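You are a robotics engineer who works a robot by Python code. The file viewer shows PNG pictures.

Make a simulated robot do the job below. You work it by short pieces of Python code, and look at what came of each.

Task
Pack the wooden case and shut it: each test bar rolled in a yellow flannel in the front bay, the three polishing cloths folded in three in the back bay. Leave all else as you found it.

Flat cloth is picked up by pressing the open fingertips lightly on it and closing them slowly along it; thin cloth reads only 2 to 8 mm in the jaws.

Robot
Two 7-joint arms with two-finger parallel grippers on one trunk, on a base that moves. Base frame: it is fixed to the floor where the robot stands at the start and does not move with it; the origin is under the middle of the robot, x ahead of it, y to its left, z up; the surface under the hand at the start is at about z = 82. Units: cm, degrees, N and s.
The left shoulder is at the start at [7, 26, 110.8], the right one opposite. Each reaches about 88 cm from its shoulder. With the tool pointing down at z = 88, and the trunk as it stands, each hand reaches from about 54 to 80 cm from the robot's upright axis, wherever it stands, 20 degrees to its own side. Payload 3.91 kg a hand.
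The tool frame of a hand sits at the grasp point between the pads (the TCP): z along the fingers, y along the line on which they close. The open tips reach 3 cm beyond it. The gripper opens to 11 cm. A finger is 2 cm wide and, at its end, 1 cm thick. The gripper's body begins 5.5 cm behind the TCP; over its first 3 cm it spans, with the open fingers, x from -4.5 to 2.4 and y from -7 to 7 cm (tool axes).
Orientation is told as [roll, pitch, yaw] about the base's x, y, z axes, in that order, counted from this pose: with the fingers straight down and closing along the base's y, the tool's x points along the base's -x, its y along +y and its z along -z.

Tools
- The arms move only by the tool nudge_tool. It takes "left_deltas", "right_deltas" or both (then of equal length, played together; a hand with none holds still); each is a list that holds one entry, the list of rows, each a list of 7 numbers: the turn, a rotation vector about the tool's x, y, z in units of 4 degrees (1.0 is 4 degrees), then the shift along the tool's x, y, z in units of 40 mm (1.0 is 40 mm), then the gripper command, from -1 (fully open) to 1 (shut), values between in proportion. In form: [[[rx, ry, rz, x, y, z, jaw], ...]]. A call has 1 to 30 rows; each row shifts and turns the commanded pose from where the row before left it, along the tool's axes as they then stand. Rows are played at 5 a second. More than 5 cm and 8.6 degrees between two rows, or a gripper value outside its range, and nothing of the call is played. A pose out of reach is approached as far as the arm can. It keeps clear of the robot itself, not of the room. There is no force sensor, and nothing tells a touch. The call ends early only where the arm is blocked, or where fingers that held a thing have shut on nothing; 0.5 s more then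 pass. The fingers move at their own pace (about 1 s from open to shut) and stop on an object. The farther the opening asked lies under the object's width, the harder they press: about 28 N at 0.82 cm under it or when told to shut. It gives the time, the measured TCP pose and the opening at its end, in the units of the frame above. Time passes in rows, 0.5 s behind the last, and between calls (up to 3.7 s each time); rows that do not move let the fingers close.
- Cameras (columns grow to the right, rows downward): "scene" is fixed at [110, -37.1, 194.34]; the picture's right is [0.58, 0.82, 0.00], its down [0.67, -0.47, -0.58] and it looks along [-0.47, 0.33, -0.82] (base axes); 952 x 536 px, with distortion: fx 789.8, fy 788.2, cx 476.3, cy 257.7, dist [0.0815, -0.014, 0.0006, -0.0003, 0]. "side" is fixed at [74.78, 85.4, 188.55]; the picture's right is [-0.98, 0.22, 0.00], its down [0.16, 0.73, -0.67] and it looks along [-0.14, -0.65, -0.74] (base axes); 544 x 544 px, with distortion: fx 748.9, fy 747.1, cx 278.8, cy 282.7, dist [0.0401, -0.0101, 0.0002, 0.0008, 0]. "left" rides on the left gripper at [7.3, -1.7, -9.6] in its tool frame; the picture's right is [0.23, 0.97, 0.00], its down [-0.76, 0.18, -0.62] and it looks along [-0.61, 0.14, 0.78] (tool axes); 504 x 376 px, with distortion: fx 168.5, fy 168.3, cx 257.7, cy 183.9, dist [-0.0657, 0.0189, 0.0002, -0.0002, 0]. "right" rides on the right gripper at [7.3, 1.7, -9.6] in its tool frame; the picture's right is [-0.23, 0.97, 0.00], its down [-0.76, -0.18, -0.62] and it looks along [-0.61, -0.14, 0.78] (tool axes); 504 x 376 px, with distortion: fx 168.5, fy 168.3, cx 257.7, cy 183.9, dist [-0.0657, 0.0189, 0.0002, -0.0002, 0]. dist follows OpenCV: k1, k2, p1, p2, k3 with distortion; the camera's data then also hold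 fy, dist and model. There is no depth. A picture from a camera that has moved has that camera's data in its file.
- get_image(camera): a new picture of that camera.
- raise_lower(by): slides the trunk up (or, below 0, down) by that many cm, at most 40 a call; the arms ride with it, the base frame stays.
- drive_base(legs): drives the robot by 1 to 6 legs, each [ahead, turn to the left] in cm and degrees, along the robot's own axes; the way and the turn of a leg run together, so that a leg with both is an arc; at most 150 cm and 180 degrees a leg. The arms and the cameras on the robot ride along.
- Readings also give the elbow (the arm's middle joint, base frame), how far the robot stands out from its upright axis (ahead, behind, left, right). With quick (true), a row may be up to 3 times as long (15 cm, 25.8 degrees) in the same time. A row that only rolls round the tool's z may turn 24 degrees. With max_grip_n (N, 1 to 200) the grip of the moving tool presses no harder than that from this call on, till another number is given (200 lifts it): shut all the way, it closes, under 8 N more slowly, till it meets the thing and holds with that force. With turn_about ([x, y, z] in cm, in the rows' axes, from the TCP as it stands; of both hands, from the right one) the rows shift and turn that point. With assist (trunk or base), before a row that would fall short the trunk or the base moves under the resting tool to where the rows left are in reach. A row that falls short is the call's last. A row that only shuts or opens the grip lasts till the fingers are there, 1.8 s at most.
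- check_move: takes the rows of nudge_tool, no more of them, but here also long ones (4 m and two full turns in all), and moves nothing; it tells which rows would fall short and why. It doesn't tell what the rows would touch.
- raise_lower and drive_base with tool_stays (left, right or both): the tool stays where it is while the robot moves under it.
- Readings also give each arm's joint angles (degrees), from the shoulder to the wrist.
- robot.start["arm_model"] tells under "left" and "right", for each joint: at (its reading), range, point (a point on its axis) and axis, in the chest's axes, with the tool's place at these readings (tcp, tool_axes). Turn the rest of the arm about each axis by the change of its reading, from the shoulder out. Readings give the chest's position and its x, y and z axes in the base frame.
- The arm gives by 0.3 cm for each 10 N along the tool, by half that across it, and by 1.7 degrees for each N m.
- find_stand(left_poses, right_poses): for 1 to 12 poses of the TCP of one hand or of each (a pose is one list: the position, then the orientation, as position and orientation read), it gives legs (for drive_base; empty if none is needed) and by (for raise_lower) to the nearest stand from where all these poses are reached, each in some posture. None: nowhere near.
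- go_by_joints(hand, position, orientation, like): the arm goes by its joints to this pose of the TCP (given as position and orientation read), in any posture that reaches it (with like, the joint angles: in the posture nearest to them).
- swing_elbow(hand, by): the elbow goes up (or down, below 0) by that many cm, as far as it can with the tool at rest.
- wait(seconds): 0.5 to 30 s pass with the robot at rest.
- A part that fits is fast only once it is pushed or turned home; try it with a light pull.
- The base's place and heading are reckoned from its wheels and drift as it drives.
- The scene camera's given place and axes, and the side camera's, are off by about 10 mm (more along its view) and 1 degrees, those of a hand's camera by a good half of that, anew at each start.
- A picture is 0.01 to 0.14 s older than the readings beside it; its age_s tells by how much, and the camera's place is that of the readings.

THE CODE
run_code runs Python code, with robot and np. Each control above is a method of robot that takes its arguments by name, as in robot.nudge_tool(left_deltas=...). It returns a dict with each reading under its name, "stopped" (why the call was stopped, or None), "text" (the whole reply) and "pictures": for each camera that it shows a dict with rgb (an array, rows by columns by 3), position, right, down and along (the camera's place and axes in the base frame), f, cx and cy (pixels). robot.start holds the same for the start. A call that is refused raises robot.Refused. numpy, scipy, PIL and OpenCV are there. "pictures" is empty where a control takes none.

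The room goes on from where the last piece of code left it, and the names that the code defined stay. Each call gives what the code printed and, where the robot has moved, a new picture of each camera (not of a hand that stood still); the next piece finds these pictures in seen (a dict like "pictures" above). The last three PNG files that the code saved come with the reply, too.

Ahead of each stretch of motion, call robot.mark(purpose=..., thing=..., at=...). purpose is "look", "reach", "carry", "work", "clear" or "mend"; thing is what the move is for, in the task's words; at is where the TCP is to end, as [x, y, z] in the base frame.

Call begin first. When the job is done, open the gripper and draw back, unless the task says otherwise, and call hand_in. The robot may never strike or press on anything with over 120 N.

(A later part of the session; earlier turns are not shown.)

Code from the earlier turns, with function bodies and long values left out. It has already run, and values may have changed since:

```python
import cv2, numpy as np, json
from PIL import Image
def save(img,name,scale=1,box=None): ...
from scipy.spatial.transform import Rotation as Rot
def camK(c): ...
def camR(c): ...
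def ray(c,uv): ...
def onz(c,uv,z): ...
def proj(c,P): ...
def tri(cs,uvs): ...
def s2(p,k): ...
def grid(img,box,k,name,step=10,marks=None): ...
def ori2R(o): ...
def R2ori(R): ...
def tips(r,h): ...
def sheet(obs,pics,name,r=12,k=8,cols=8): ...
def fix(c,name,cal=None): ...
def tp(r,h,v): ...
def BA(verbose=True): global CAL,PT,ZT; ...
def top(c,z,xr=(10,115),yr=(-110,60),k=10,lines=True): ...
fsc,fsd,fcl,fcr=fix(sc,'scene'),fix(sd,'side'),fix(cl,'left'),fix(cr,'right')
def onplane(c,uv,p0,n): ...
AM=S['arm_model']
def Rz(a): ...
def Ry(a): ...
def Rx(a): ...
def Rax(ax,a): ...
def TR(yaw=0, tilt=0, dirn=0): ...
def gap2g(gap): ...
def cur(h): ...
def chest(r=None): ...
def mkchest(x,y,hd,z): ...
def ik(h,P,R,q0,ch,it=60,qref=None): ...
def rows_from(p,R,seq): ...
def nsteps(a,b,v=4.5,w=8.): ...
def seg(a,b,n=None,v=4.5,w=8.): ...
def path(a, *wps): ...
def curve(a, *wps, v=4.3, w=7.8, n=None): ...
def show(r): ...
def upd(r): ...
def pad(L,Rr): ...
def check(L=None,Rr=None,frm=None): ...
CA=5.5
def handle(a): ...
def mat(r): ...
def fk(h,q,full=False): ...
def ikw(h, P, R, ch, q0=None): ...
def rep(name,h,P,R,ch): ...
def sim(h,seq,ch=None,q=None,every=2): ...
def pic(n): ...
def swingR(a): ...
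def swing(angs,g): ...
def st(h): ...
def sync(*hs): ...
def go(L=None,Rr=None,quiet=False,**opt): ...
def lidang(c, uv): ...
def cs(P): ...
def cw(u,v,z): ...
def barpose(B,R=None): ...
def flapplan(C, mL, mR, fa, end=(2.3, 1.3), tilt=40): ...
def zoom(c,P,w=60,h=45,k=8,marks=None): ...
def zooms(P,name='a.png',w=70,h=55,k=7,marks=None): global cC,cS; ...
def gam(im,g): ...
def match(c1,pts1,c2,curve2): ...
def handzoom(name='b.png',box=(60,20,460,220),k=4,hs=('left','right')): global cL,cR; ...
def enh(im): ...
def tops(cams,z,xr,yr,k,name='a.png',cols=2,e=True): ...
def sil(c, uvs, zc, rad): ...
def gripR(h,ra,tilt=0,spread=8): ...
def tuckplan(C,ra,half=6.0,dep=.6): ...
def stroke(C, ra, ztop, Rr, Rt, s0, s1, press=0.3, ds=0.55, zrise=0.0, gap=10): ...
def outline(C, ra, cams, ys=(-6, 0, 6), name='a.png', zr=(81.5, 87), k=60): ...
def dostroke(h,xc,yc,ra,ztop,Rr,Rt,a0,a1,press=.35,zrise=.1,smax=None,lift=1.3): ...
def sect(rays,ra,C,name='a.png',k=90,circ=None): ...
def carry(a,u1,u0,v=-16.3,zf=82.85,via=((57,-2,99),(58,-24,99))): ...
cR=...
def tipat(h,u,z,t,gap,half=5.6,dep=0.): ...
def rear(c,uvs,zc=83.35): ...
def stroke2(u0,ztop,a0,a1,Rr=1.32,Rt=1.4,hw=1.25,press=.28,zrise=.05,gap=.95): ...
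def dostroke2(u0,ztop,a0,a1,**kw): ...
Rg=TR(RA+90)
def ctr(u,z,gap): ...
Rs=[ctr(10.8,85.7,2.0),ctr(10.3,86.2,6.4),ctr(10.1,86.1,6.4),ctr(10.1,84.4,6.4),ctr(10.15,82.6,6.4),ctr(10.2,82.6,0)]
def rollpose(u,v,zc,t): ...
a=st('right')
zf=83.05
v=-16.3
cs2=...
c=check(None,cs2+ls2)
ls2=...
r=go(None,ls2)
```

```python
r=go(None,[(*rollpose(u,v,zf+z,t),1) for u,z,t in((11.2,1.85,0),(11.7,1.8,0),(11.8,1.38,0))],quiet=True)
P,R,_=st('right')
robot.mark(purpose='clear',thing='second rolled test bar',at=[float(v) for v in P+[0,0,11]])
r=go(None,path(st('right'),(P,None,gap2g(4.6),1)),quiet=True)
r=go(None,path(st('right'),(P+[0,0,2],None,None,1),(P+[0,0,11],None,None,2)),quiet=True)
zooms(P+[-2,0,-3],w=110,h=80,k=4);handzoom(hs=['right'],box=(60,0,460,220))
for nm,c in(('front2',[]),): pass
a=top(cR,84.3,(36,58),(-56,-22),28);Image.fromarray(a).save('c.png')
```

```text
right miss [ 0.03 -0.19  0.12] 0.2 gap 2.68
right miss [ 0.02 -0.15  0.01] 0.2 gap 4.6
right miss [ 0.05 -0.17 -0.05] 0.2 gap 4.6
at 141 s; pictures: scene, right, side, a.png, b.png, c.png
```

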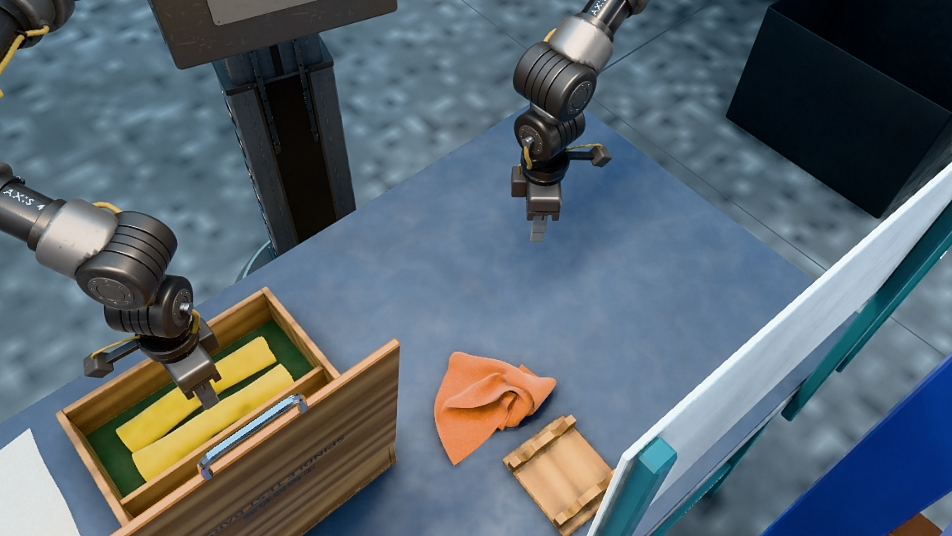

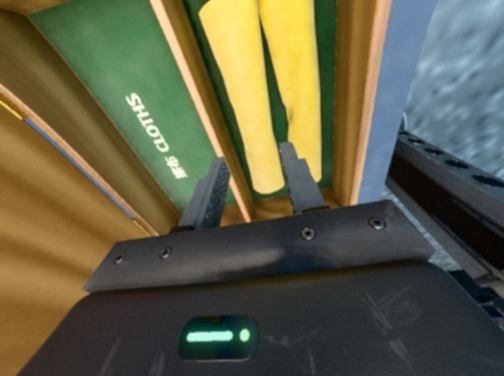

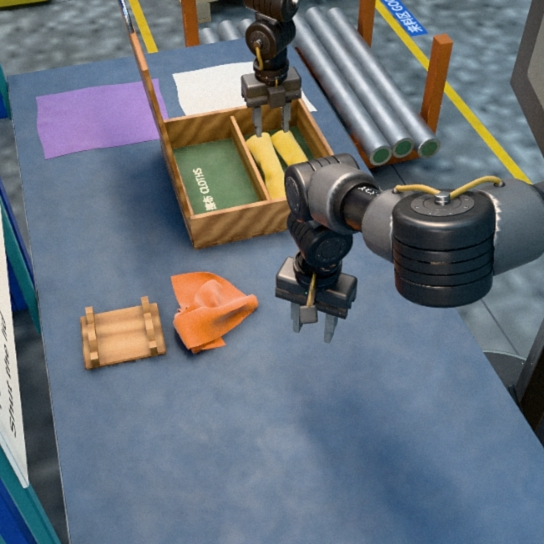

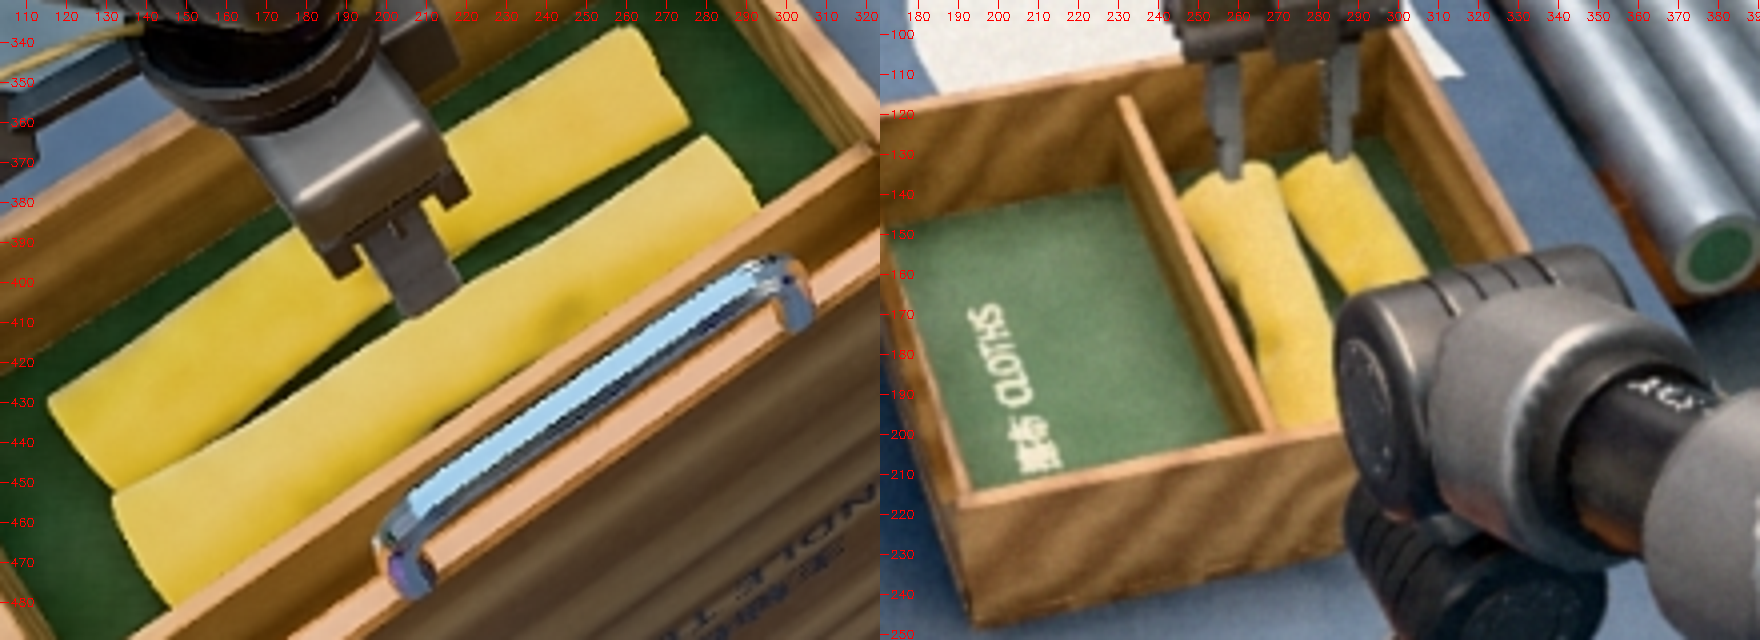

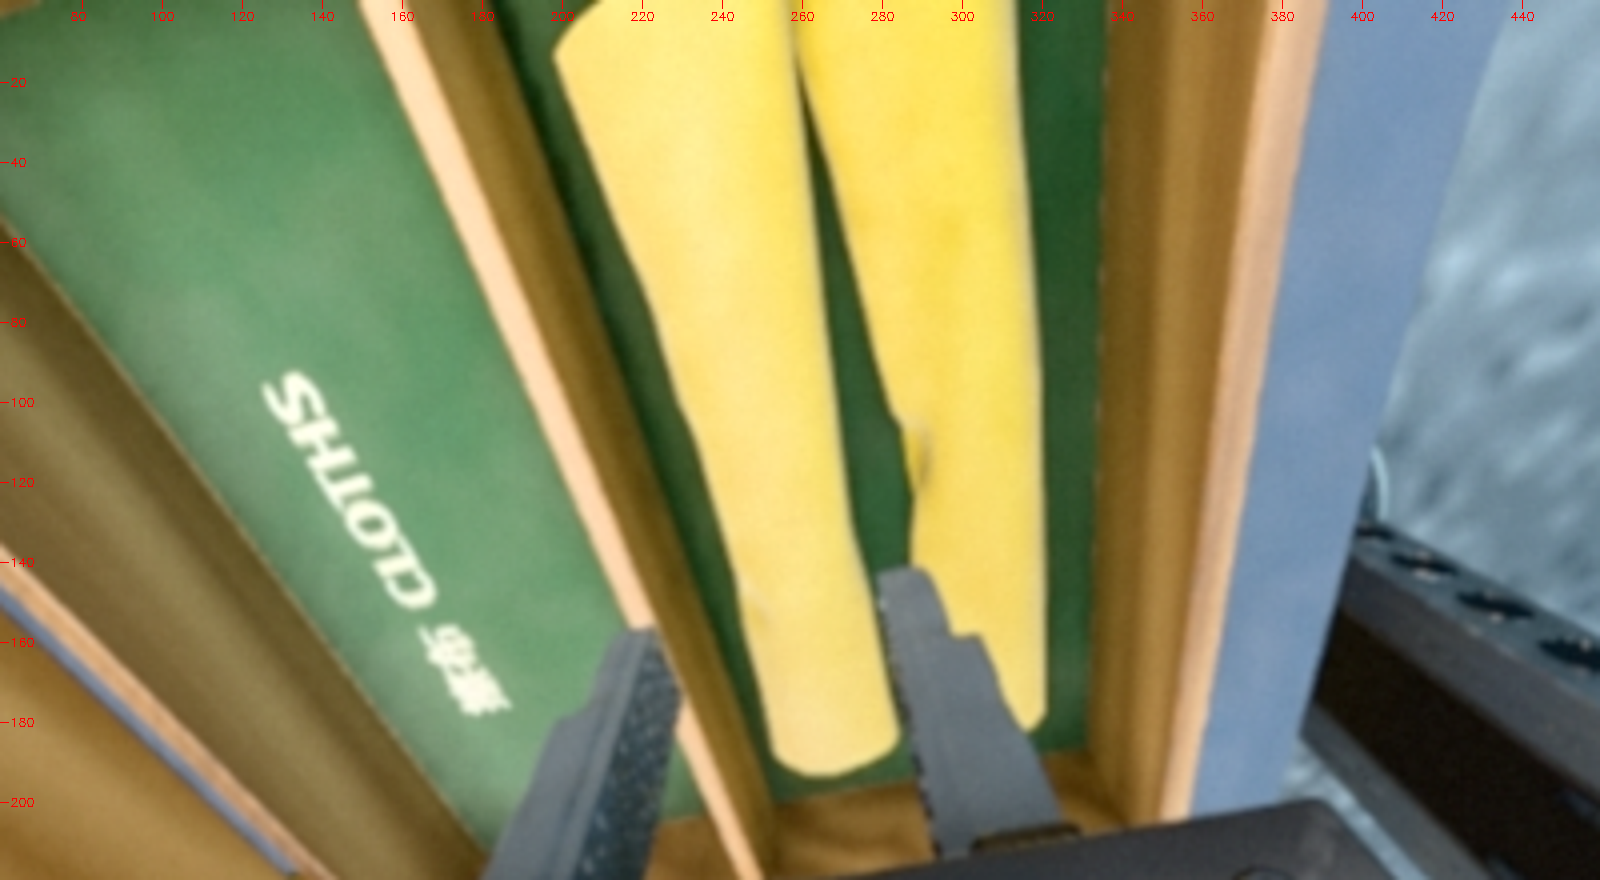

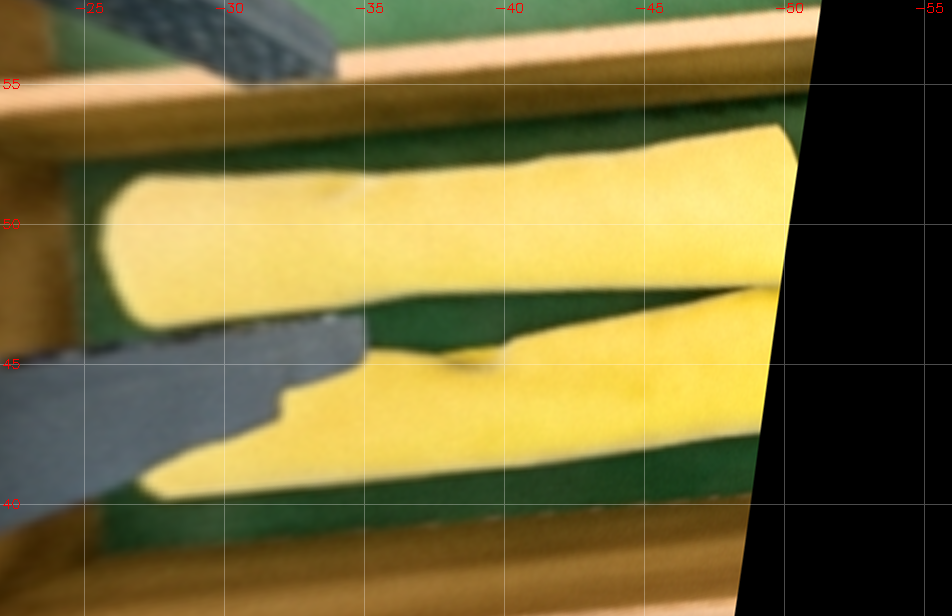

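```python
cC=pic('scene'); cS=pic('side')
save(cC['rgb'],'s1.png'); save(cS['rgb'],'s2.png')
```

```text
at 141 s; pictures: s1.png, s2.png
```

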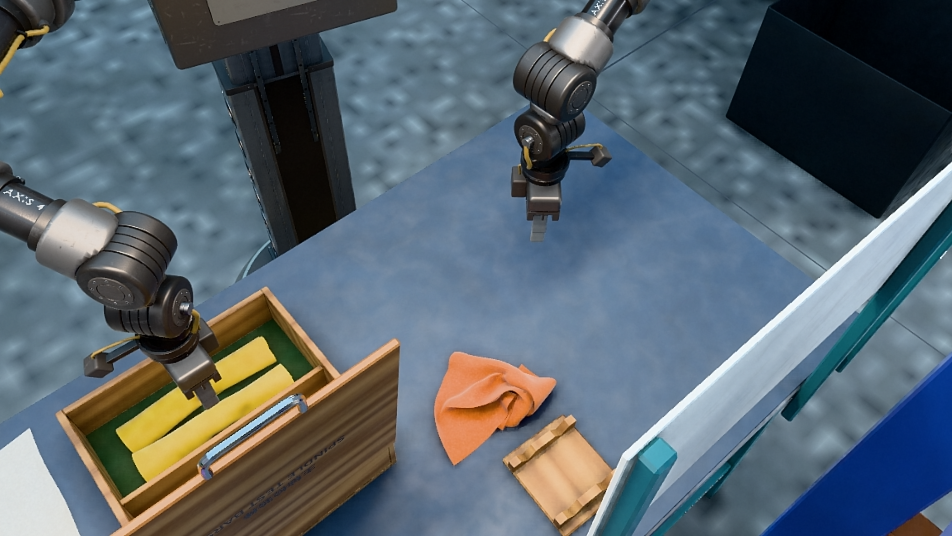

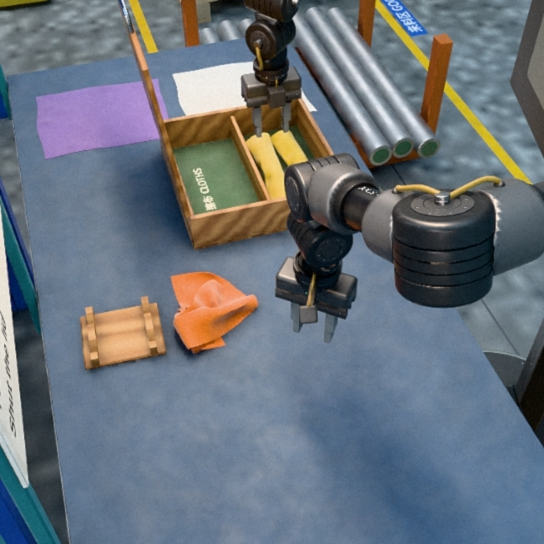

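```python
cL=pic('left');cR=pic('right')
grid(cC['rgb'],(420,335,580,480),7,'a.png',step=10)
grid(cS['rgb'],(160,260,270,365),10,'b.png',step=10)
Image.fromarray(np.vstack([np.array(Image.fromarray(c['rgb']).resize((1008,752),Image.BICUBIC)) for c in (cL,cR)])).save('c.png')
```

```text
at 141 s; pictures: a.png, b.png, c.png
```

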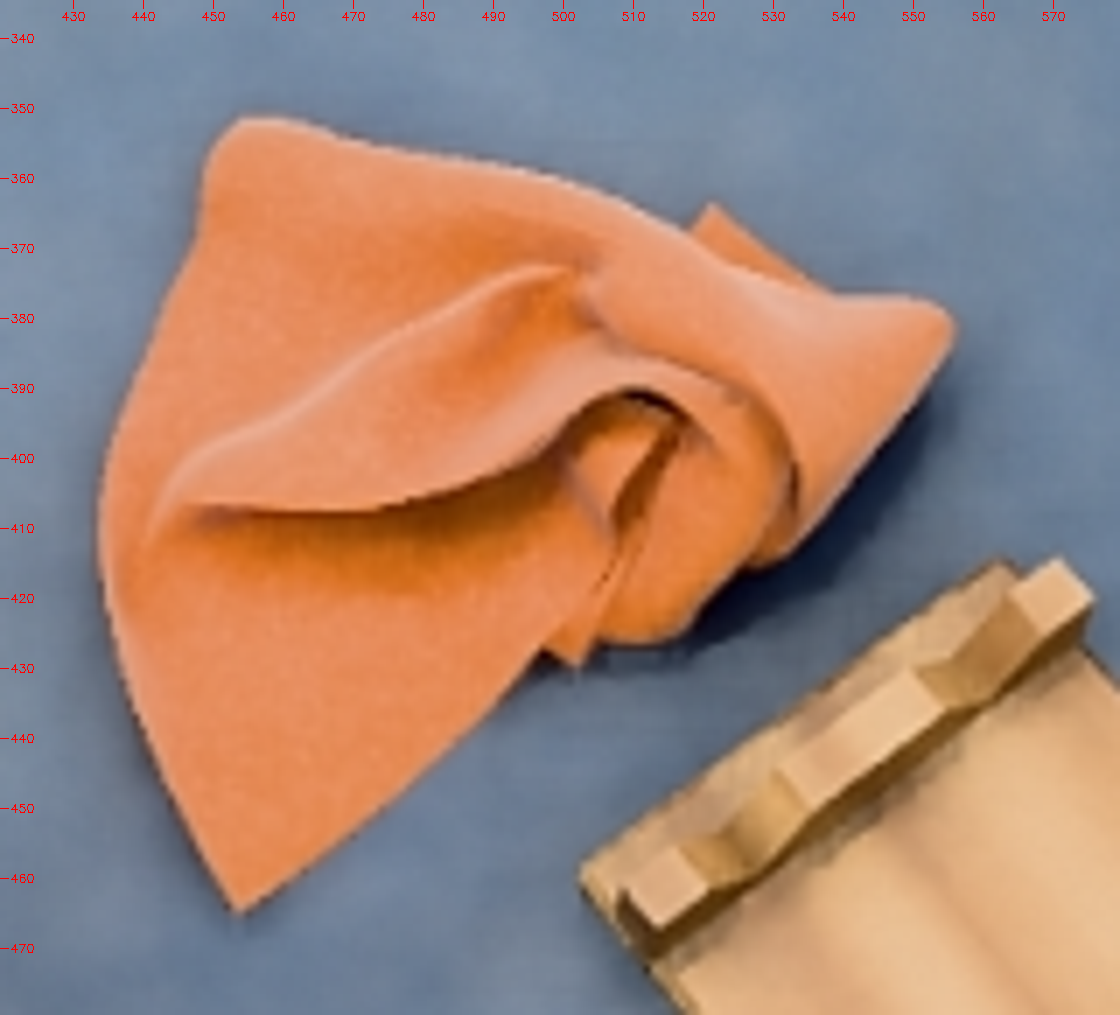

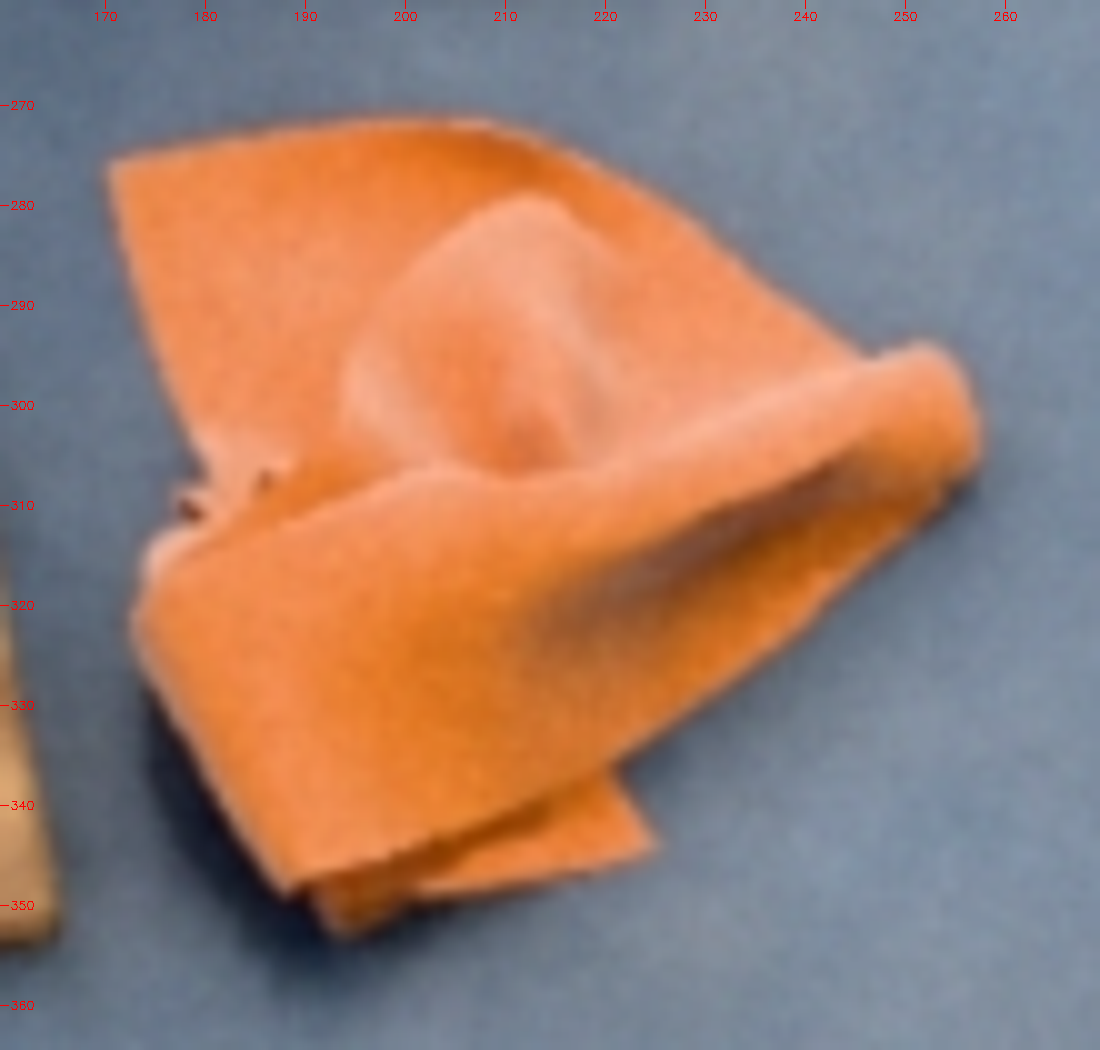

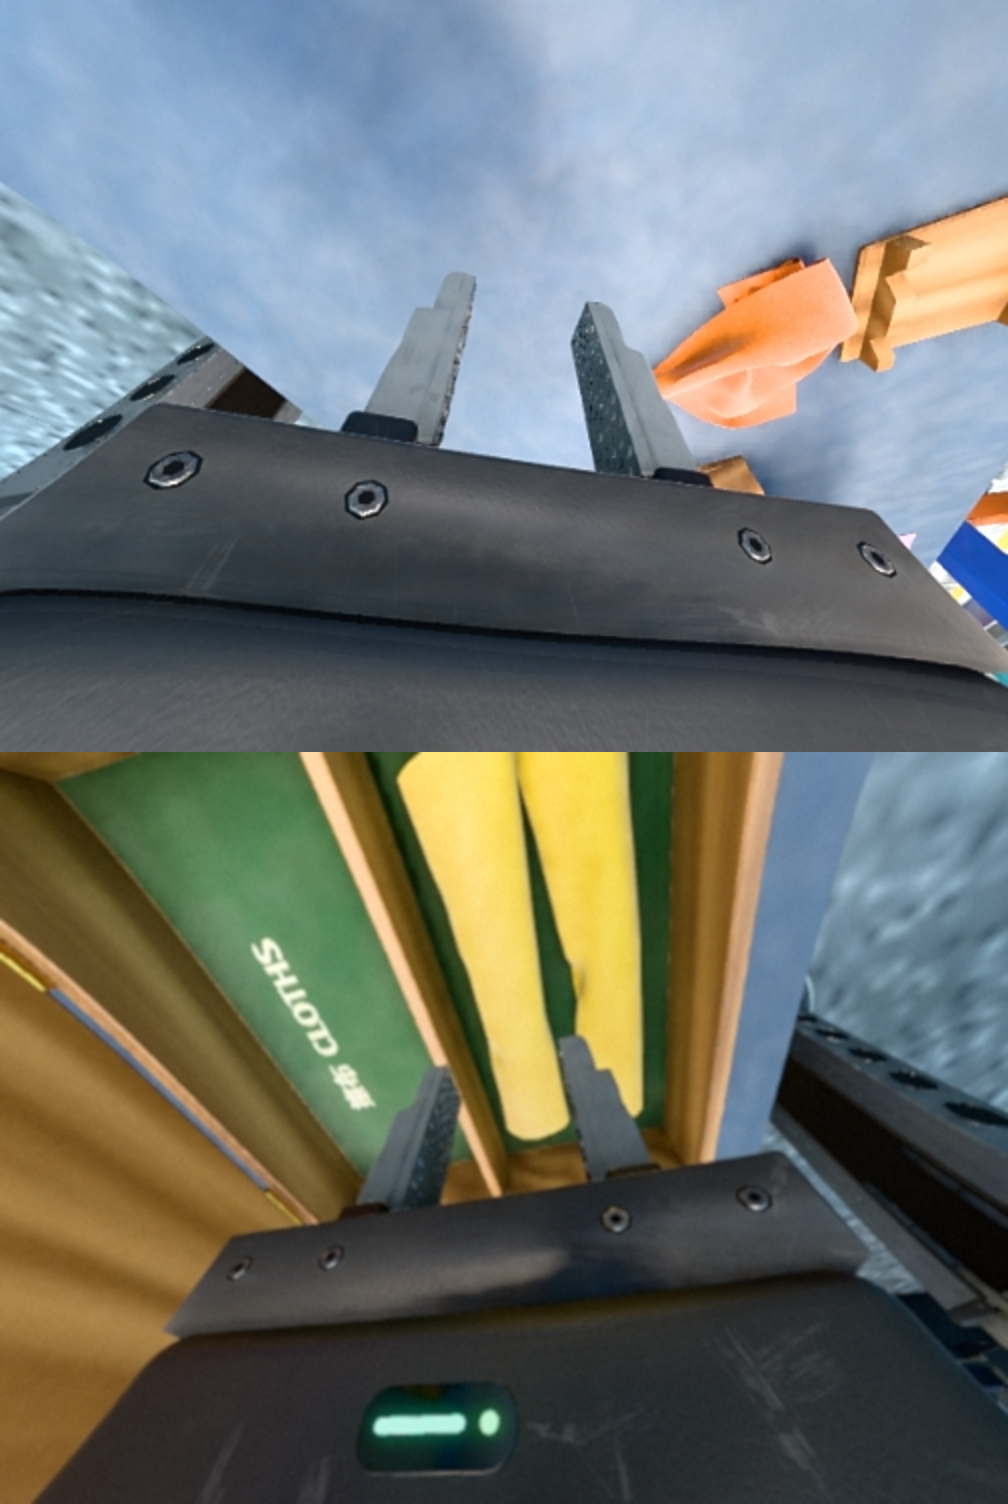

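```python
pts={'A':[(453.5,465),(170,276)],'B':[(556.5,380.5),(188,349)],'C':[(521,363.5),(225.5,344.5)],'D':[(502,430),(177,309)],'T':[(452,353),(256,299)]}
for k,(a,b) in pts.items(): print(k,tri([cC,cS],[a,b]))
grid(cL['rgb'],(315,115,440,225),9,'a.png',step=10)
def sharp(im):
    g=cv2.cvtColor(im,cv2.COLOR_RGB2LAB);g[...,0]=cv2.createCLAHE(4,(12,12)).apply(g[...,0]);return cv2.cvtColor(g,cv2.COLOR_LAB2RGB)
b=cC['rgb'][...,2].astype(float);b=np.clip((b-10)*255/140,0,255).astype('u1')
grid(np.dstack([b]*3).copy(),(480,350,570,440),12,'b.png',step=10)
grid(fsd['rgb'],(160,260,270,365),10,'c.png',step=10)
```

```text
A (array([ 74.6 , -13.66,  82.45]), array([0.06, 0.06]))
B (array([73.36,  6.26, 84.85]), array([0.15, 0.15]))
C (array([66.79,  4.54, 82.06]), array([0.06, 0.06]))
D (array([74.32, -4.79, 82.81]), array([0., 0.]))
T (array([59.64, -3.83, 83.3 ]), array([0.1, 0.1]))
at 141 s; pictures: a.png, b.png, c.png
```

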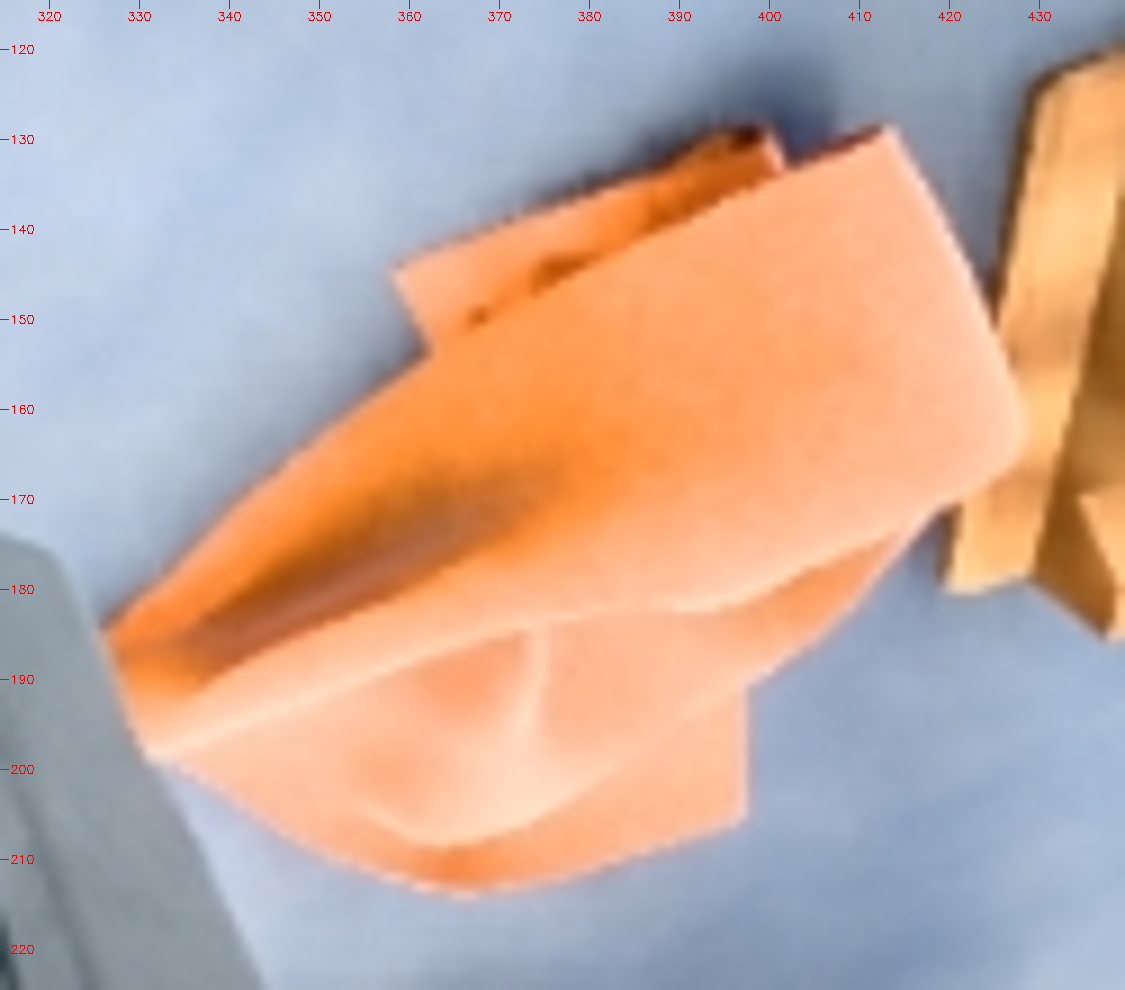

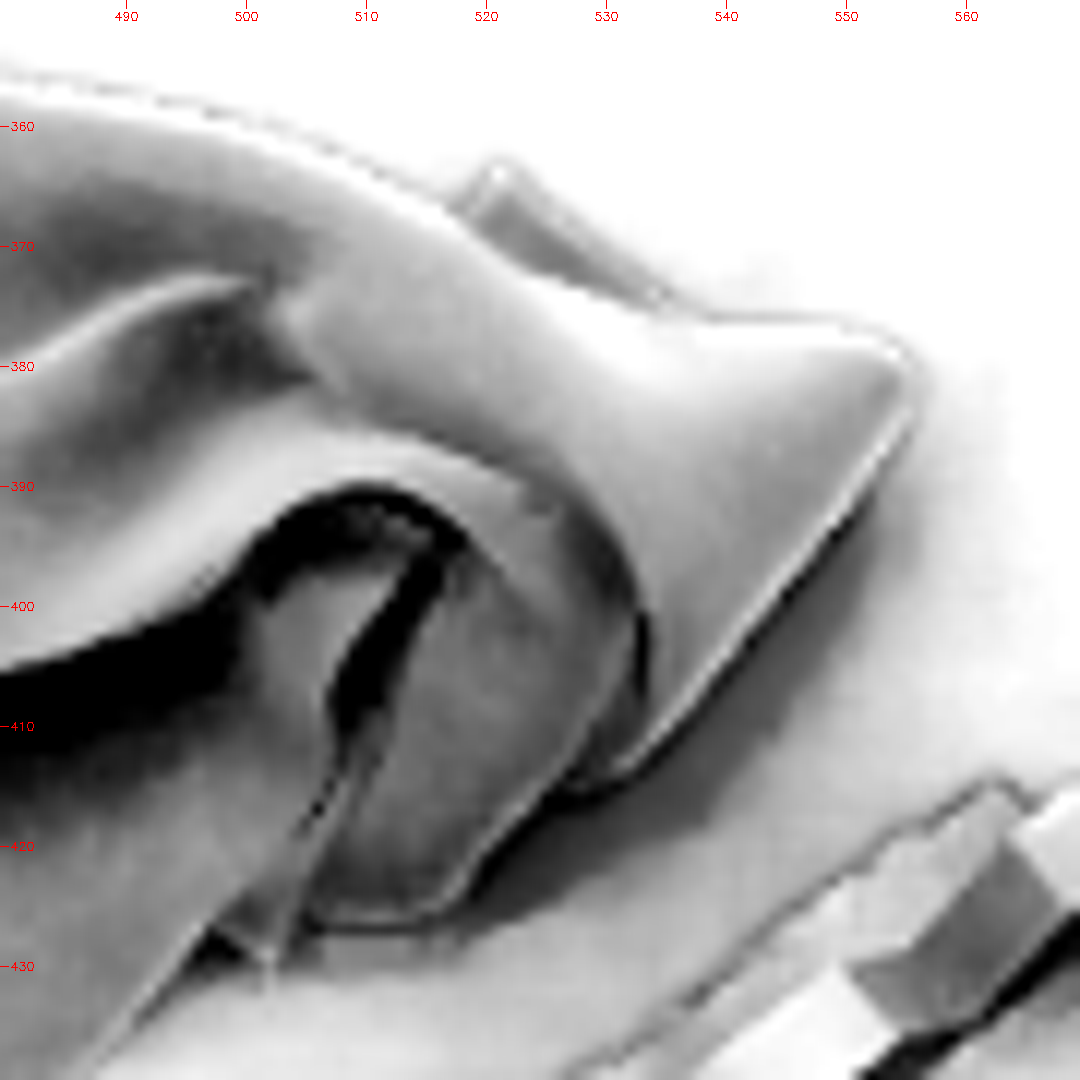

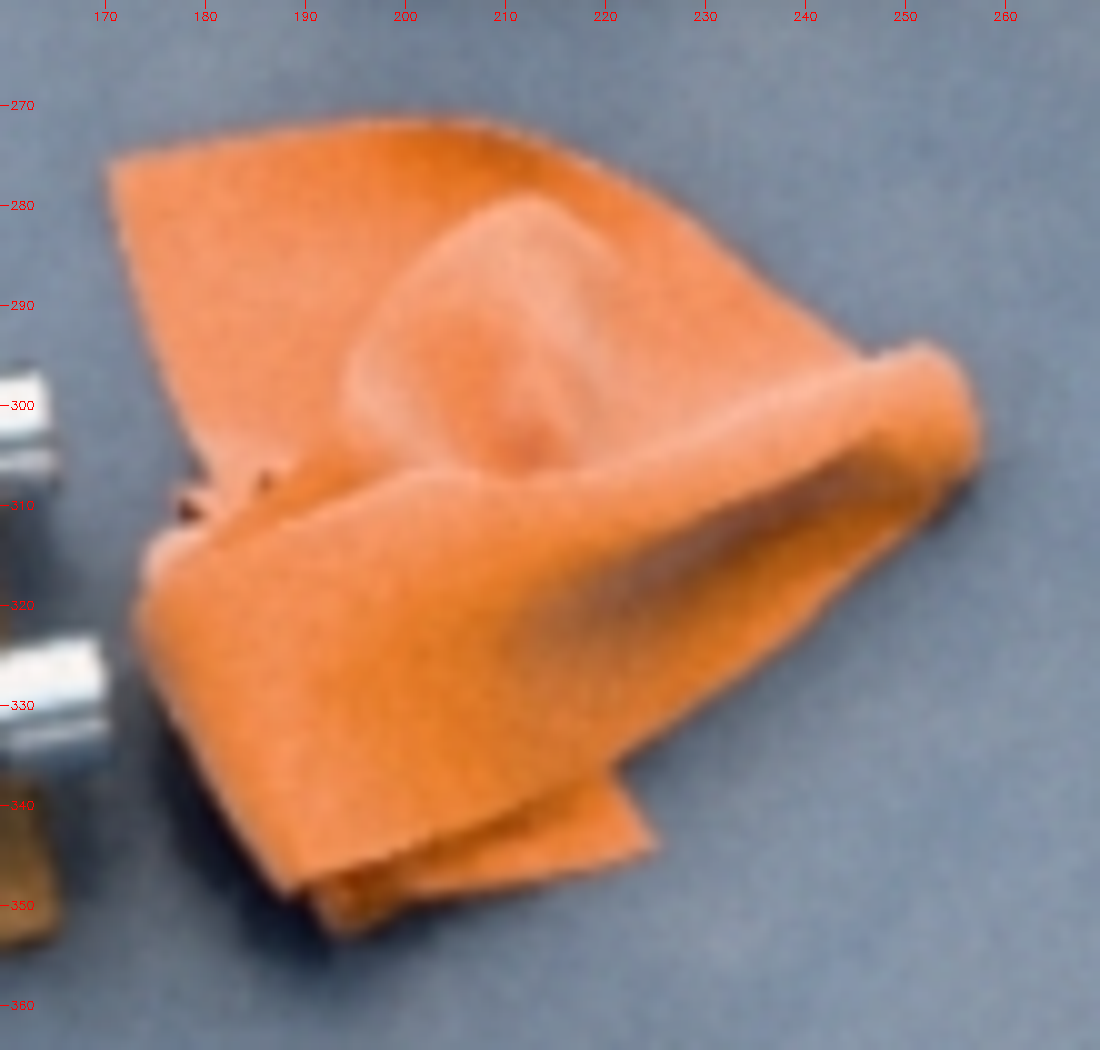

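```python
tops([cC,cS],82.2,(55,85),(-25,10),22,'a.png',cols=2,e=False)
print([AM[h]['range'] for h in('left','right')])
A=np.array([74.6,-13.66,82]);bis=np.array([-.72,.69,0])
for z in(130.7,122,115):
    ch=mkchest(-.26,.19,-9.2,z);print('z',z)
    for t in(15,25,35):
        R=TR(136,t,-44);P=A+bis*2.3-R@np.array([-1,0,3.])
        rep(f'A t{t}','left',P,R,ch)
    rep('hang','left',[52,10,128],TR(160,40,-20),ch)
    for t in(0,12):
        rep(f'bayL {t}','left',cw(21,-5,86.5),TR(CA-90,t,-50),ch)
    rep('bayR','right',cw(21,-27.5,86.5),TR(CA+90),ch)
    for x in(33,63):
        rep(f'foldL {x}','left',[x,14,85],TR(CA-90),ch);rep(f'foldR {x}','right',[x,-10,85],TR(CA+90),ch)
```

```text
[[[-66.0, 170.0], [-23.0, 147.0], [-147.0, 147.0], [2.0, 144.0], [-84.0, 84.0], [-115.0, 115.0], [-172.0, 172.0]], [[-66.0, 170.0], [-23.0, 147.0], [-147.0, 147.0], [2.0, 144.0], [-84.0, 84.0], [-115.0, 115.0], [-172.0, 172.0]]]
z 130.7
A t15         left   err 19.8 margin   1 [  72  -21 -146    3   -5   53  -23] elbow [ 40.   5. 117.] wrist [ 60.  -6. 112.]
A t25         left   err  8.8 margin   1 [  74  -15 -146   20  -11   31  -35] elbow [ 43.   8. 118.] wrist [ 60.  -3. 109.]
A t35         left   err  0.0 margin  14 [  68   -9 -103   19  -32    3  -92] elbow [ 43.  10. 116.] wrist [ 61.  -1. 107.]
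hang          left   err  0.0 margin  11 [ 139   31 -112  133  -65   -6    0] elbow [ 36.  38. 155.] wrist [ 36.  16. 149.]
bayL 0        left   err 20.7 margin   1 [  75  -22 -146    6   -4   65  137] elbow [ 41.   4. 120.] wrist [ 60.  -8. 115.]
bayL 12       left   err 14.7 margin   1 [  75  -22 -146   15  -12   45  128] elbow [ 40.   4. 119.] wrist [ 58.  -9. 111.]
bayR          right  err  0.0 margin   4 [  78   13 -143   22  -48   42   17] elbow [ 37. -39. 121.] wrist [ 58. -44. 111.]
foldL 33      left   err  0.0 margin  17 [  76   23 -123  127  -65  -33  115] elbow [ 47.  31. 120.] wrist [ 37.  13. 110.]
foldR 33      right  err  0.0 margin  19 [  78    1 -120  109  -65  -21   92] elbow [ 39. -30. 122.] wrist [ 36. -10. 111.]
foldL 63      left   err  0.0 margin  24 [  80   18 -116   61  -60    5   61] elbow [ 48.  28. 123.] wrist [ 62.  14. 112.]
foldR 63      right  err 13.1 margin   1 [  76  -22 -146   18  -30   54   71] elbow [ 37. -16. 120.] wrist [ 58.  -9. 112.]
z 122
A t15         left   err 18.3 margin   1 [  80  -21 -146    7   -9   58  -26] elbow [ 42.   4. 114.] wrist [ 62.  -8. 110.]
A t25         left   err  0.0 margin   9 [  82  -14 -126   23  -41   21  -69] elbow [ 44.   8. 115.] wrist [ 62.  -5. 109.]
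A t35         left   err  0.0 margin  24 [ 74   1 -89  44 -43 -13 -91] elbow [ 46.  17. 112.] wrist [ 63.   0. 107.]
hang          left   err  0.0 margin  17 [ 148   32 -109  124  -67    8   -7] elbow [ 32.  39. 150.] wrist [ 35.  16. 148.]
bayL 0        left   err 19.5 margin   1 [  80  -22 -146    3   -3   73  138] elbow [ 41.   4. 114.] wrist [ 62.  -7. 111.]
bayL 12       left   err 16.1 margin   1 [  88  -22 -143   31  -44   33  100] elbow [ 42.   4. 119.] wrist [ 57. -12. 111.]
bayR          right  err  0.0 margin  18 [  88   19 -126   35  -66   29    7] elbow [ 37. -43. 119.] wrist [ 59. -45. 112.]
foldL 33      left   err  0.0 margin   4 [  92   19 -126  140  -64  -25  129] elbow [ 49.  29. 122.] wrist [ 36.  12. 111.]
foldR 33      right  err  0.0 margin  20 [  93   -1 -119  121  -64  -12  103] elbow [ 40. -29. 122.] wrist [ 34.  -9. 112.]
foldL 63      left   err  0.0 margin  21 [  92   21 -119   73  -63    9   69] elbow [ 48.  30. 121.] wrist [ 62.  13. 112.]
foldR 63      right  err  0.0 margin   2 [  87  -21 -144   30  -54   42   52] elbow [ 39. -17. 118.] wrist [ 59.  -7. 110.]
z 115
A t15         left   err 11.3 margin   1 [  89  -21 -146   16  -24   55  -39] elbow [ 43.   4. 112.] wrist [ 62.  -9. 108.]
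A t25         left   err  0.0 margin  14 [  87   -9 -105   28  -55    8  -82] elbow [ 46.  10. 112.] wrist [ 64.  -5. 109.]
A t35         left   err  0.0 margin  27 [ 81   4 -90  52 -50 -13 -83] elbow [ 48.  18. 109.] wrist [ 63.   0. 107.]
hang          left   err  0.0 margin  15 [ 154   30 -108  114  -69   18  -14] elbow [ 29.  39. 145.] wrist [ 34.  16. 147.]
bayL 0        left   err 16.4 margin   1 [  94  -22 -146   18  -14   71  129] elbow [ 42.   4. 115.] wrist [ 61. -10. 112.]
bayL 12       left   err 13.2 margin   1 [  97  -22 -135   36  -50   35   98] elbow [ 42.   3. 117.] wrist [ 57. -14. 111.]
bayR          right  err  0.0 margin  15 [  98   22 -129   43  -69   30   10] elbow [ 36. -44. 118.] wrist [ 59. -45. 112.]
foldL 33      left   err  4.0 margin   1 [ 106   18 -125  143  -60  -15  135] elbow [ 48.  28. 124.] wrist [ 36.  12. 111.]
foldR 33      right  err  0.0 margin  17 [ 104    0 -115  127  -62   -3  109] elbow [ 40. -29. 123.] wrist [ 33. -10. 112.]
foldL 63      left   err  0.0 margin  19 [ 101   22 -121   79  -65   15   73] elbow [ 48.  30. 120.] wrist [ 61.  13. 112.]
foldR 63      right  err  0.0 margin   5 [  96  -18 -135   37  -62   39   49] elbow [ 40. -18. 116.] wrist [ 59.  -7. 110.]
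at 141 s; pictures: a.png
```

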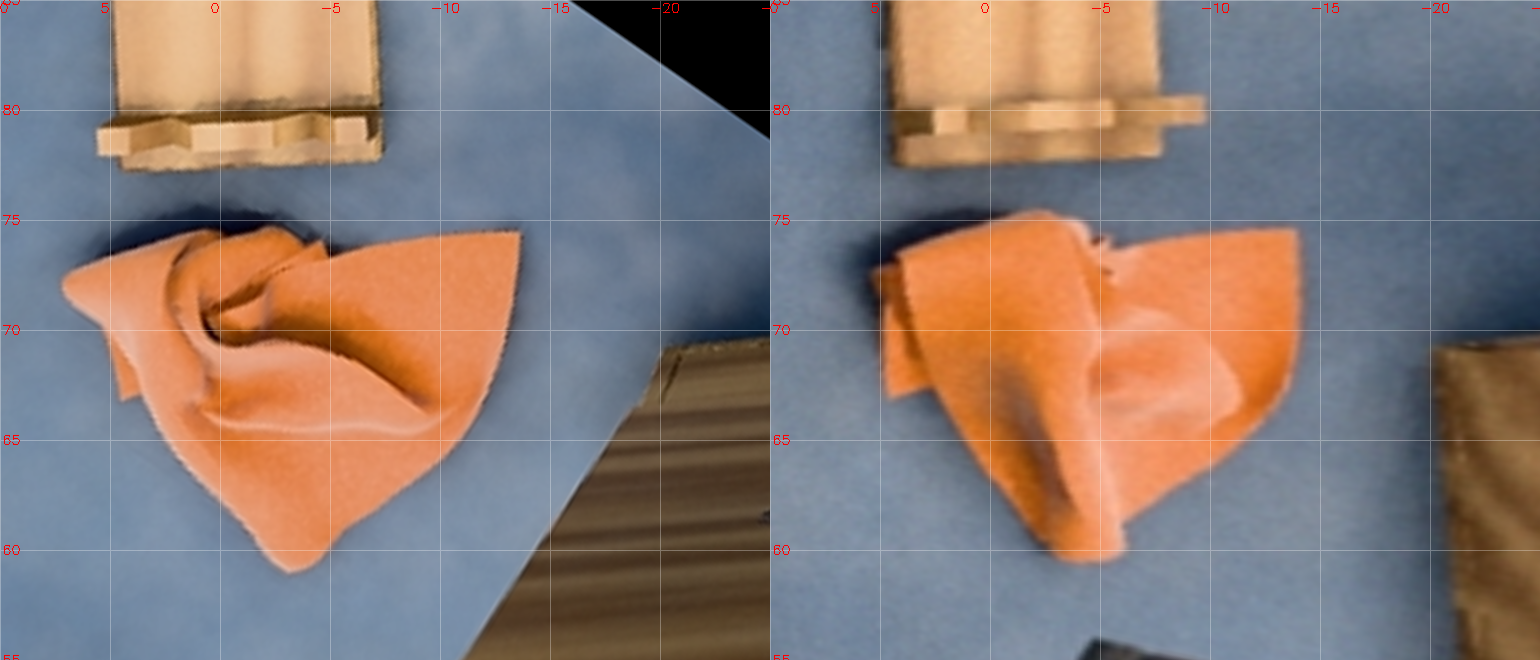

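```python
bis=np.array([-.755,.656,0]);hd=np.degrees(np.arctan2(-bis[1],-bis[0]))
RA=TR(hd+180,35,hd);E=A+bis*2.4;E[2]=81.85
PA=E-RA@np.array([-1,0,3.]);print(hd,PA)
g=gap2g(3.0)
L=curve(st('left'),(PA+[-5,6,9],Rot.from_matrix(TR(hd+195,28,hd)).as_matrix(),g),(PA+[-.5,.5,3.5],RA,g),(PA+[0,0,1.5],RA,g))
sim('left',L,every=3)
r=check(L)
if 'every row' in r['text']:
    robot.mark(purpose='reach',thing='orange polishing cloth',at=[float(v) for v in PA])
    r=go(L)
    handzoom('b.png',box=(130,40,400,220),k=4,hs=('left',));zooms(E,'a.png',w=70,h=55,k=6,marks=tips(r,'left'))
```

```text
-40.98653320897895 [ 72.11 -11.49  84.88]
1 [54.52 14.53 98.96] err 0.0 m 19 [  99   30 -118  105  -65    0   41] [ 47.  35. 135.]
4 [57.06  9.46 98.35] err 0.0 m 22 [  98   24 -117  102  -62   -8   22] [ 48.  32. 134.]
7 [60.76  3.61 97.01] err 0.0 m 26 [  92   19 -112   93  -58  -14   -4] [ 49.  28. 131.]
10 [65.2  -2.8  94.93] err 0.0 m 34 [  85   14 -107   78  -50  -16  -36] [ 49.  25. 127.]
13 [ 70.8  -10.1   89.95] err 0.0 m 25 [  76    2 -105   50  -37  -11  -73] [ 47.  17. 121.]
14 [ 72.11 -11.49  86.38] err 0.0 m 19 [  70   -4 -104   33  -32   -5  -84] [ 45.  13. 118.]
every row is in reach
left [72.14, -11.7, 86.49] [0.0, 34.9, 139.0] gap 3.12 q [75.2, -6.9, -126.2, 35.6, -24.2, 3.0, -63.5] elb [45.0, 12.1, 119.6]
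right [49.67, -38.51, 97.5] [-0.1, -0.2, 95.6] gap 4.6 q [95.5, 35.5, -114.9, 91.4, -68.0, 4.0, 41.0] elb [31.8, -51.3, 132.6]
t 144.0 base [-0.26, 0.19, -9.2] chest [0.03, -0.06, 130.83] stopped None
left miss [ 0.03 -0.21  0.11] 0.1 gap 3.12
at 144 s; pictures: scene, left, side, b.png, a.png
```

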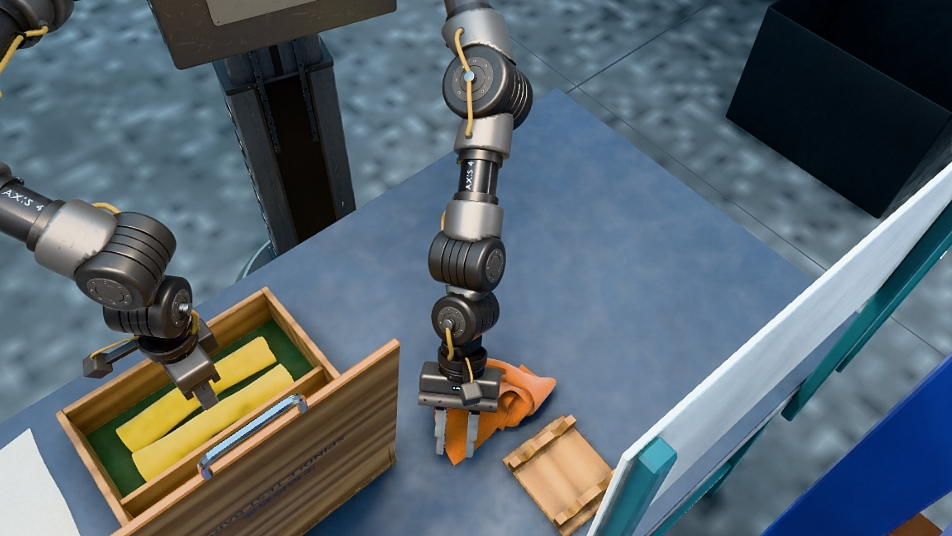

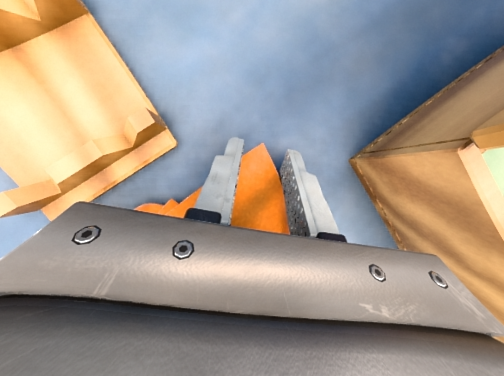

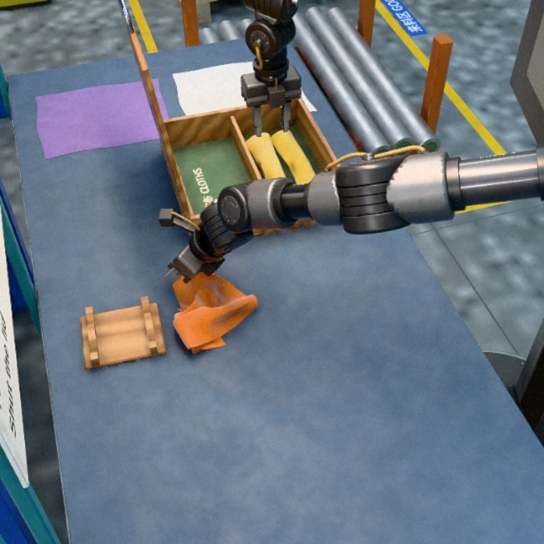

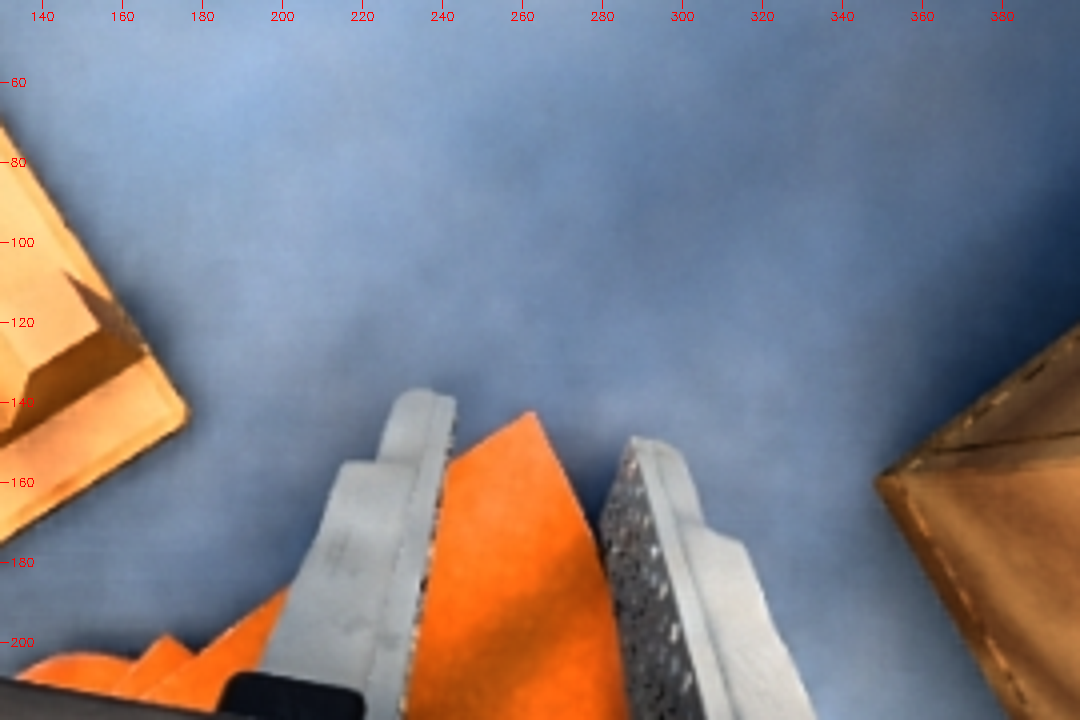

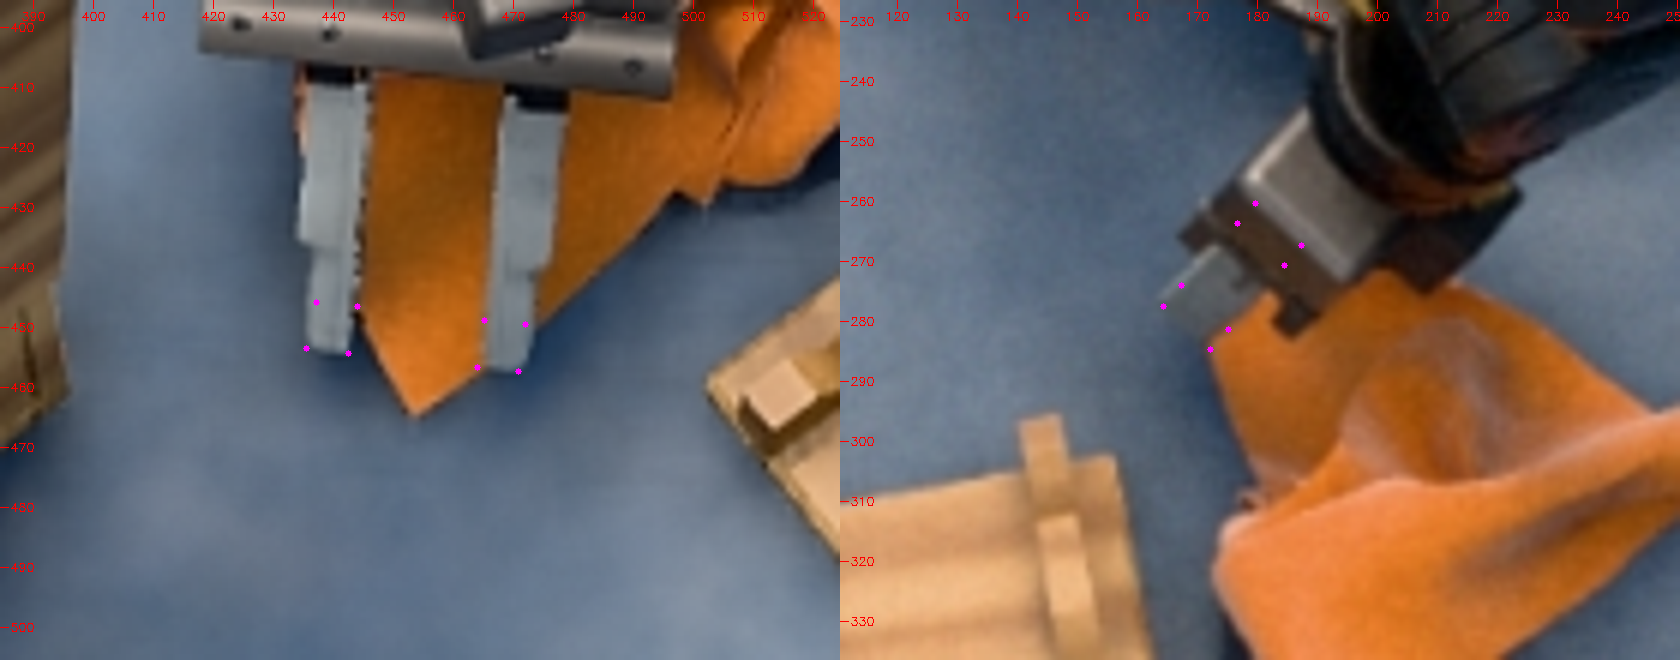

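```python
print(onz(cL,[(262,142)],82.3), tri([cC,cL],[(453.5,465),(262,142)]))
P=PA+[0,.2,-.05]
r=go(path(st('left'),(P+[0,0,.4],None,None,1),(P,None,None,1)),quiet=True)
m=cur('left')[0][2]-P[2];print('press',m)
handzoom('b.png',box=(180,90,340,220),k=6,hs=('left',))
```

```text
[[ 74.63 -13.56  82.3 ]] (array([ 74.57, -13.6 ,  82.35]), array([0.08, 0.08]))
left miss [ 0.01 -0.15  0.32] 0.2 gap 2.96
press 0.3189674307819814
at 145 s; pictures: scene, left, side, b.png
```

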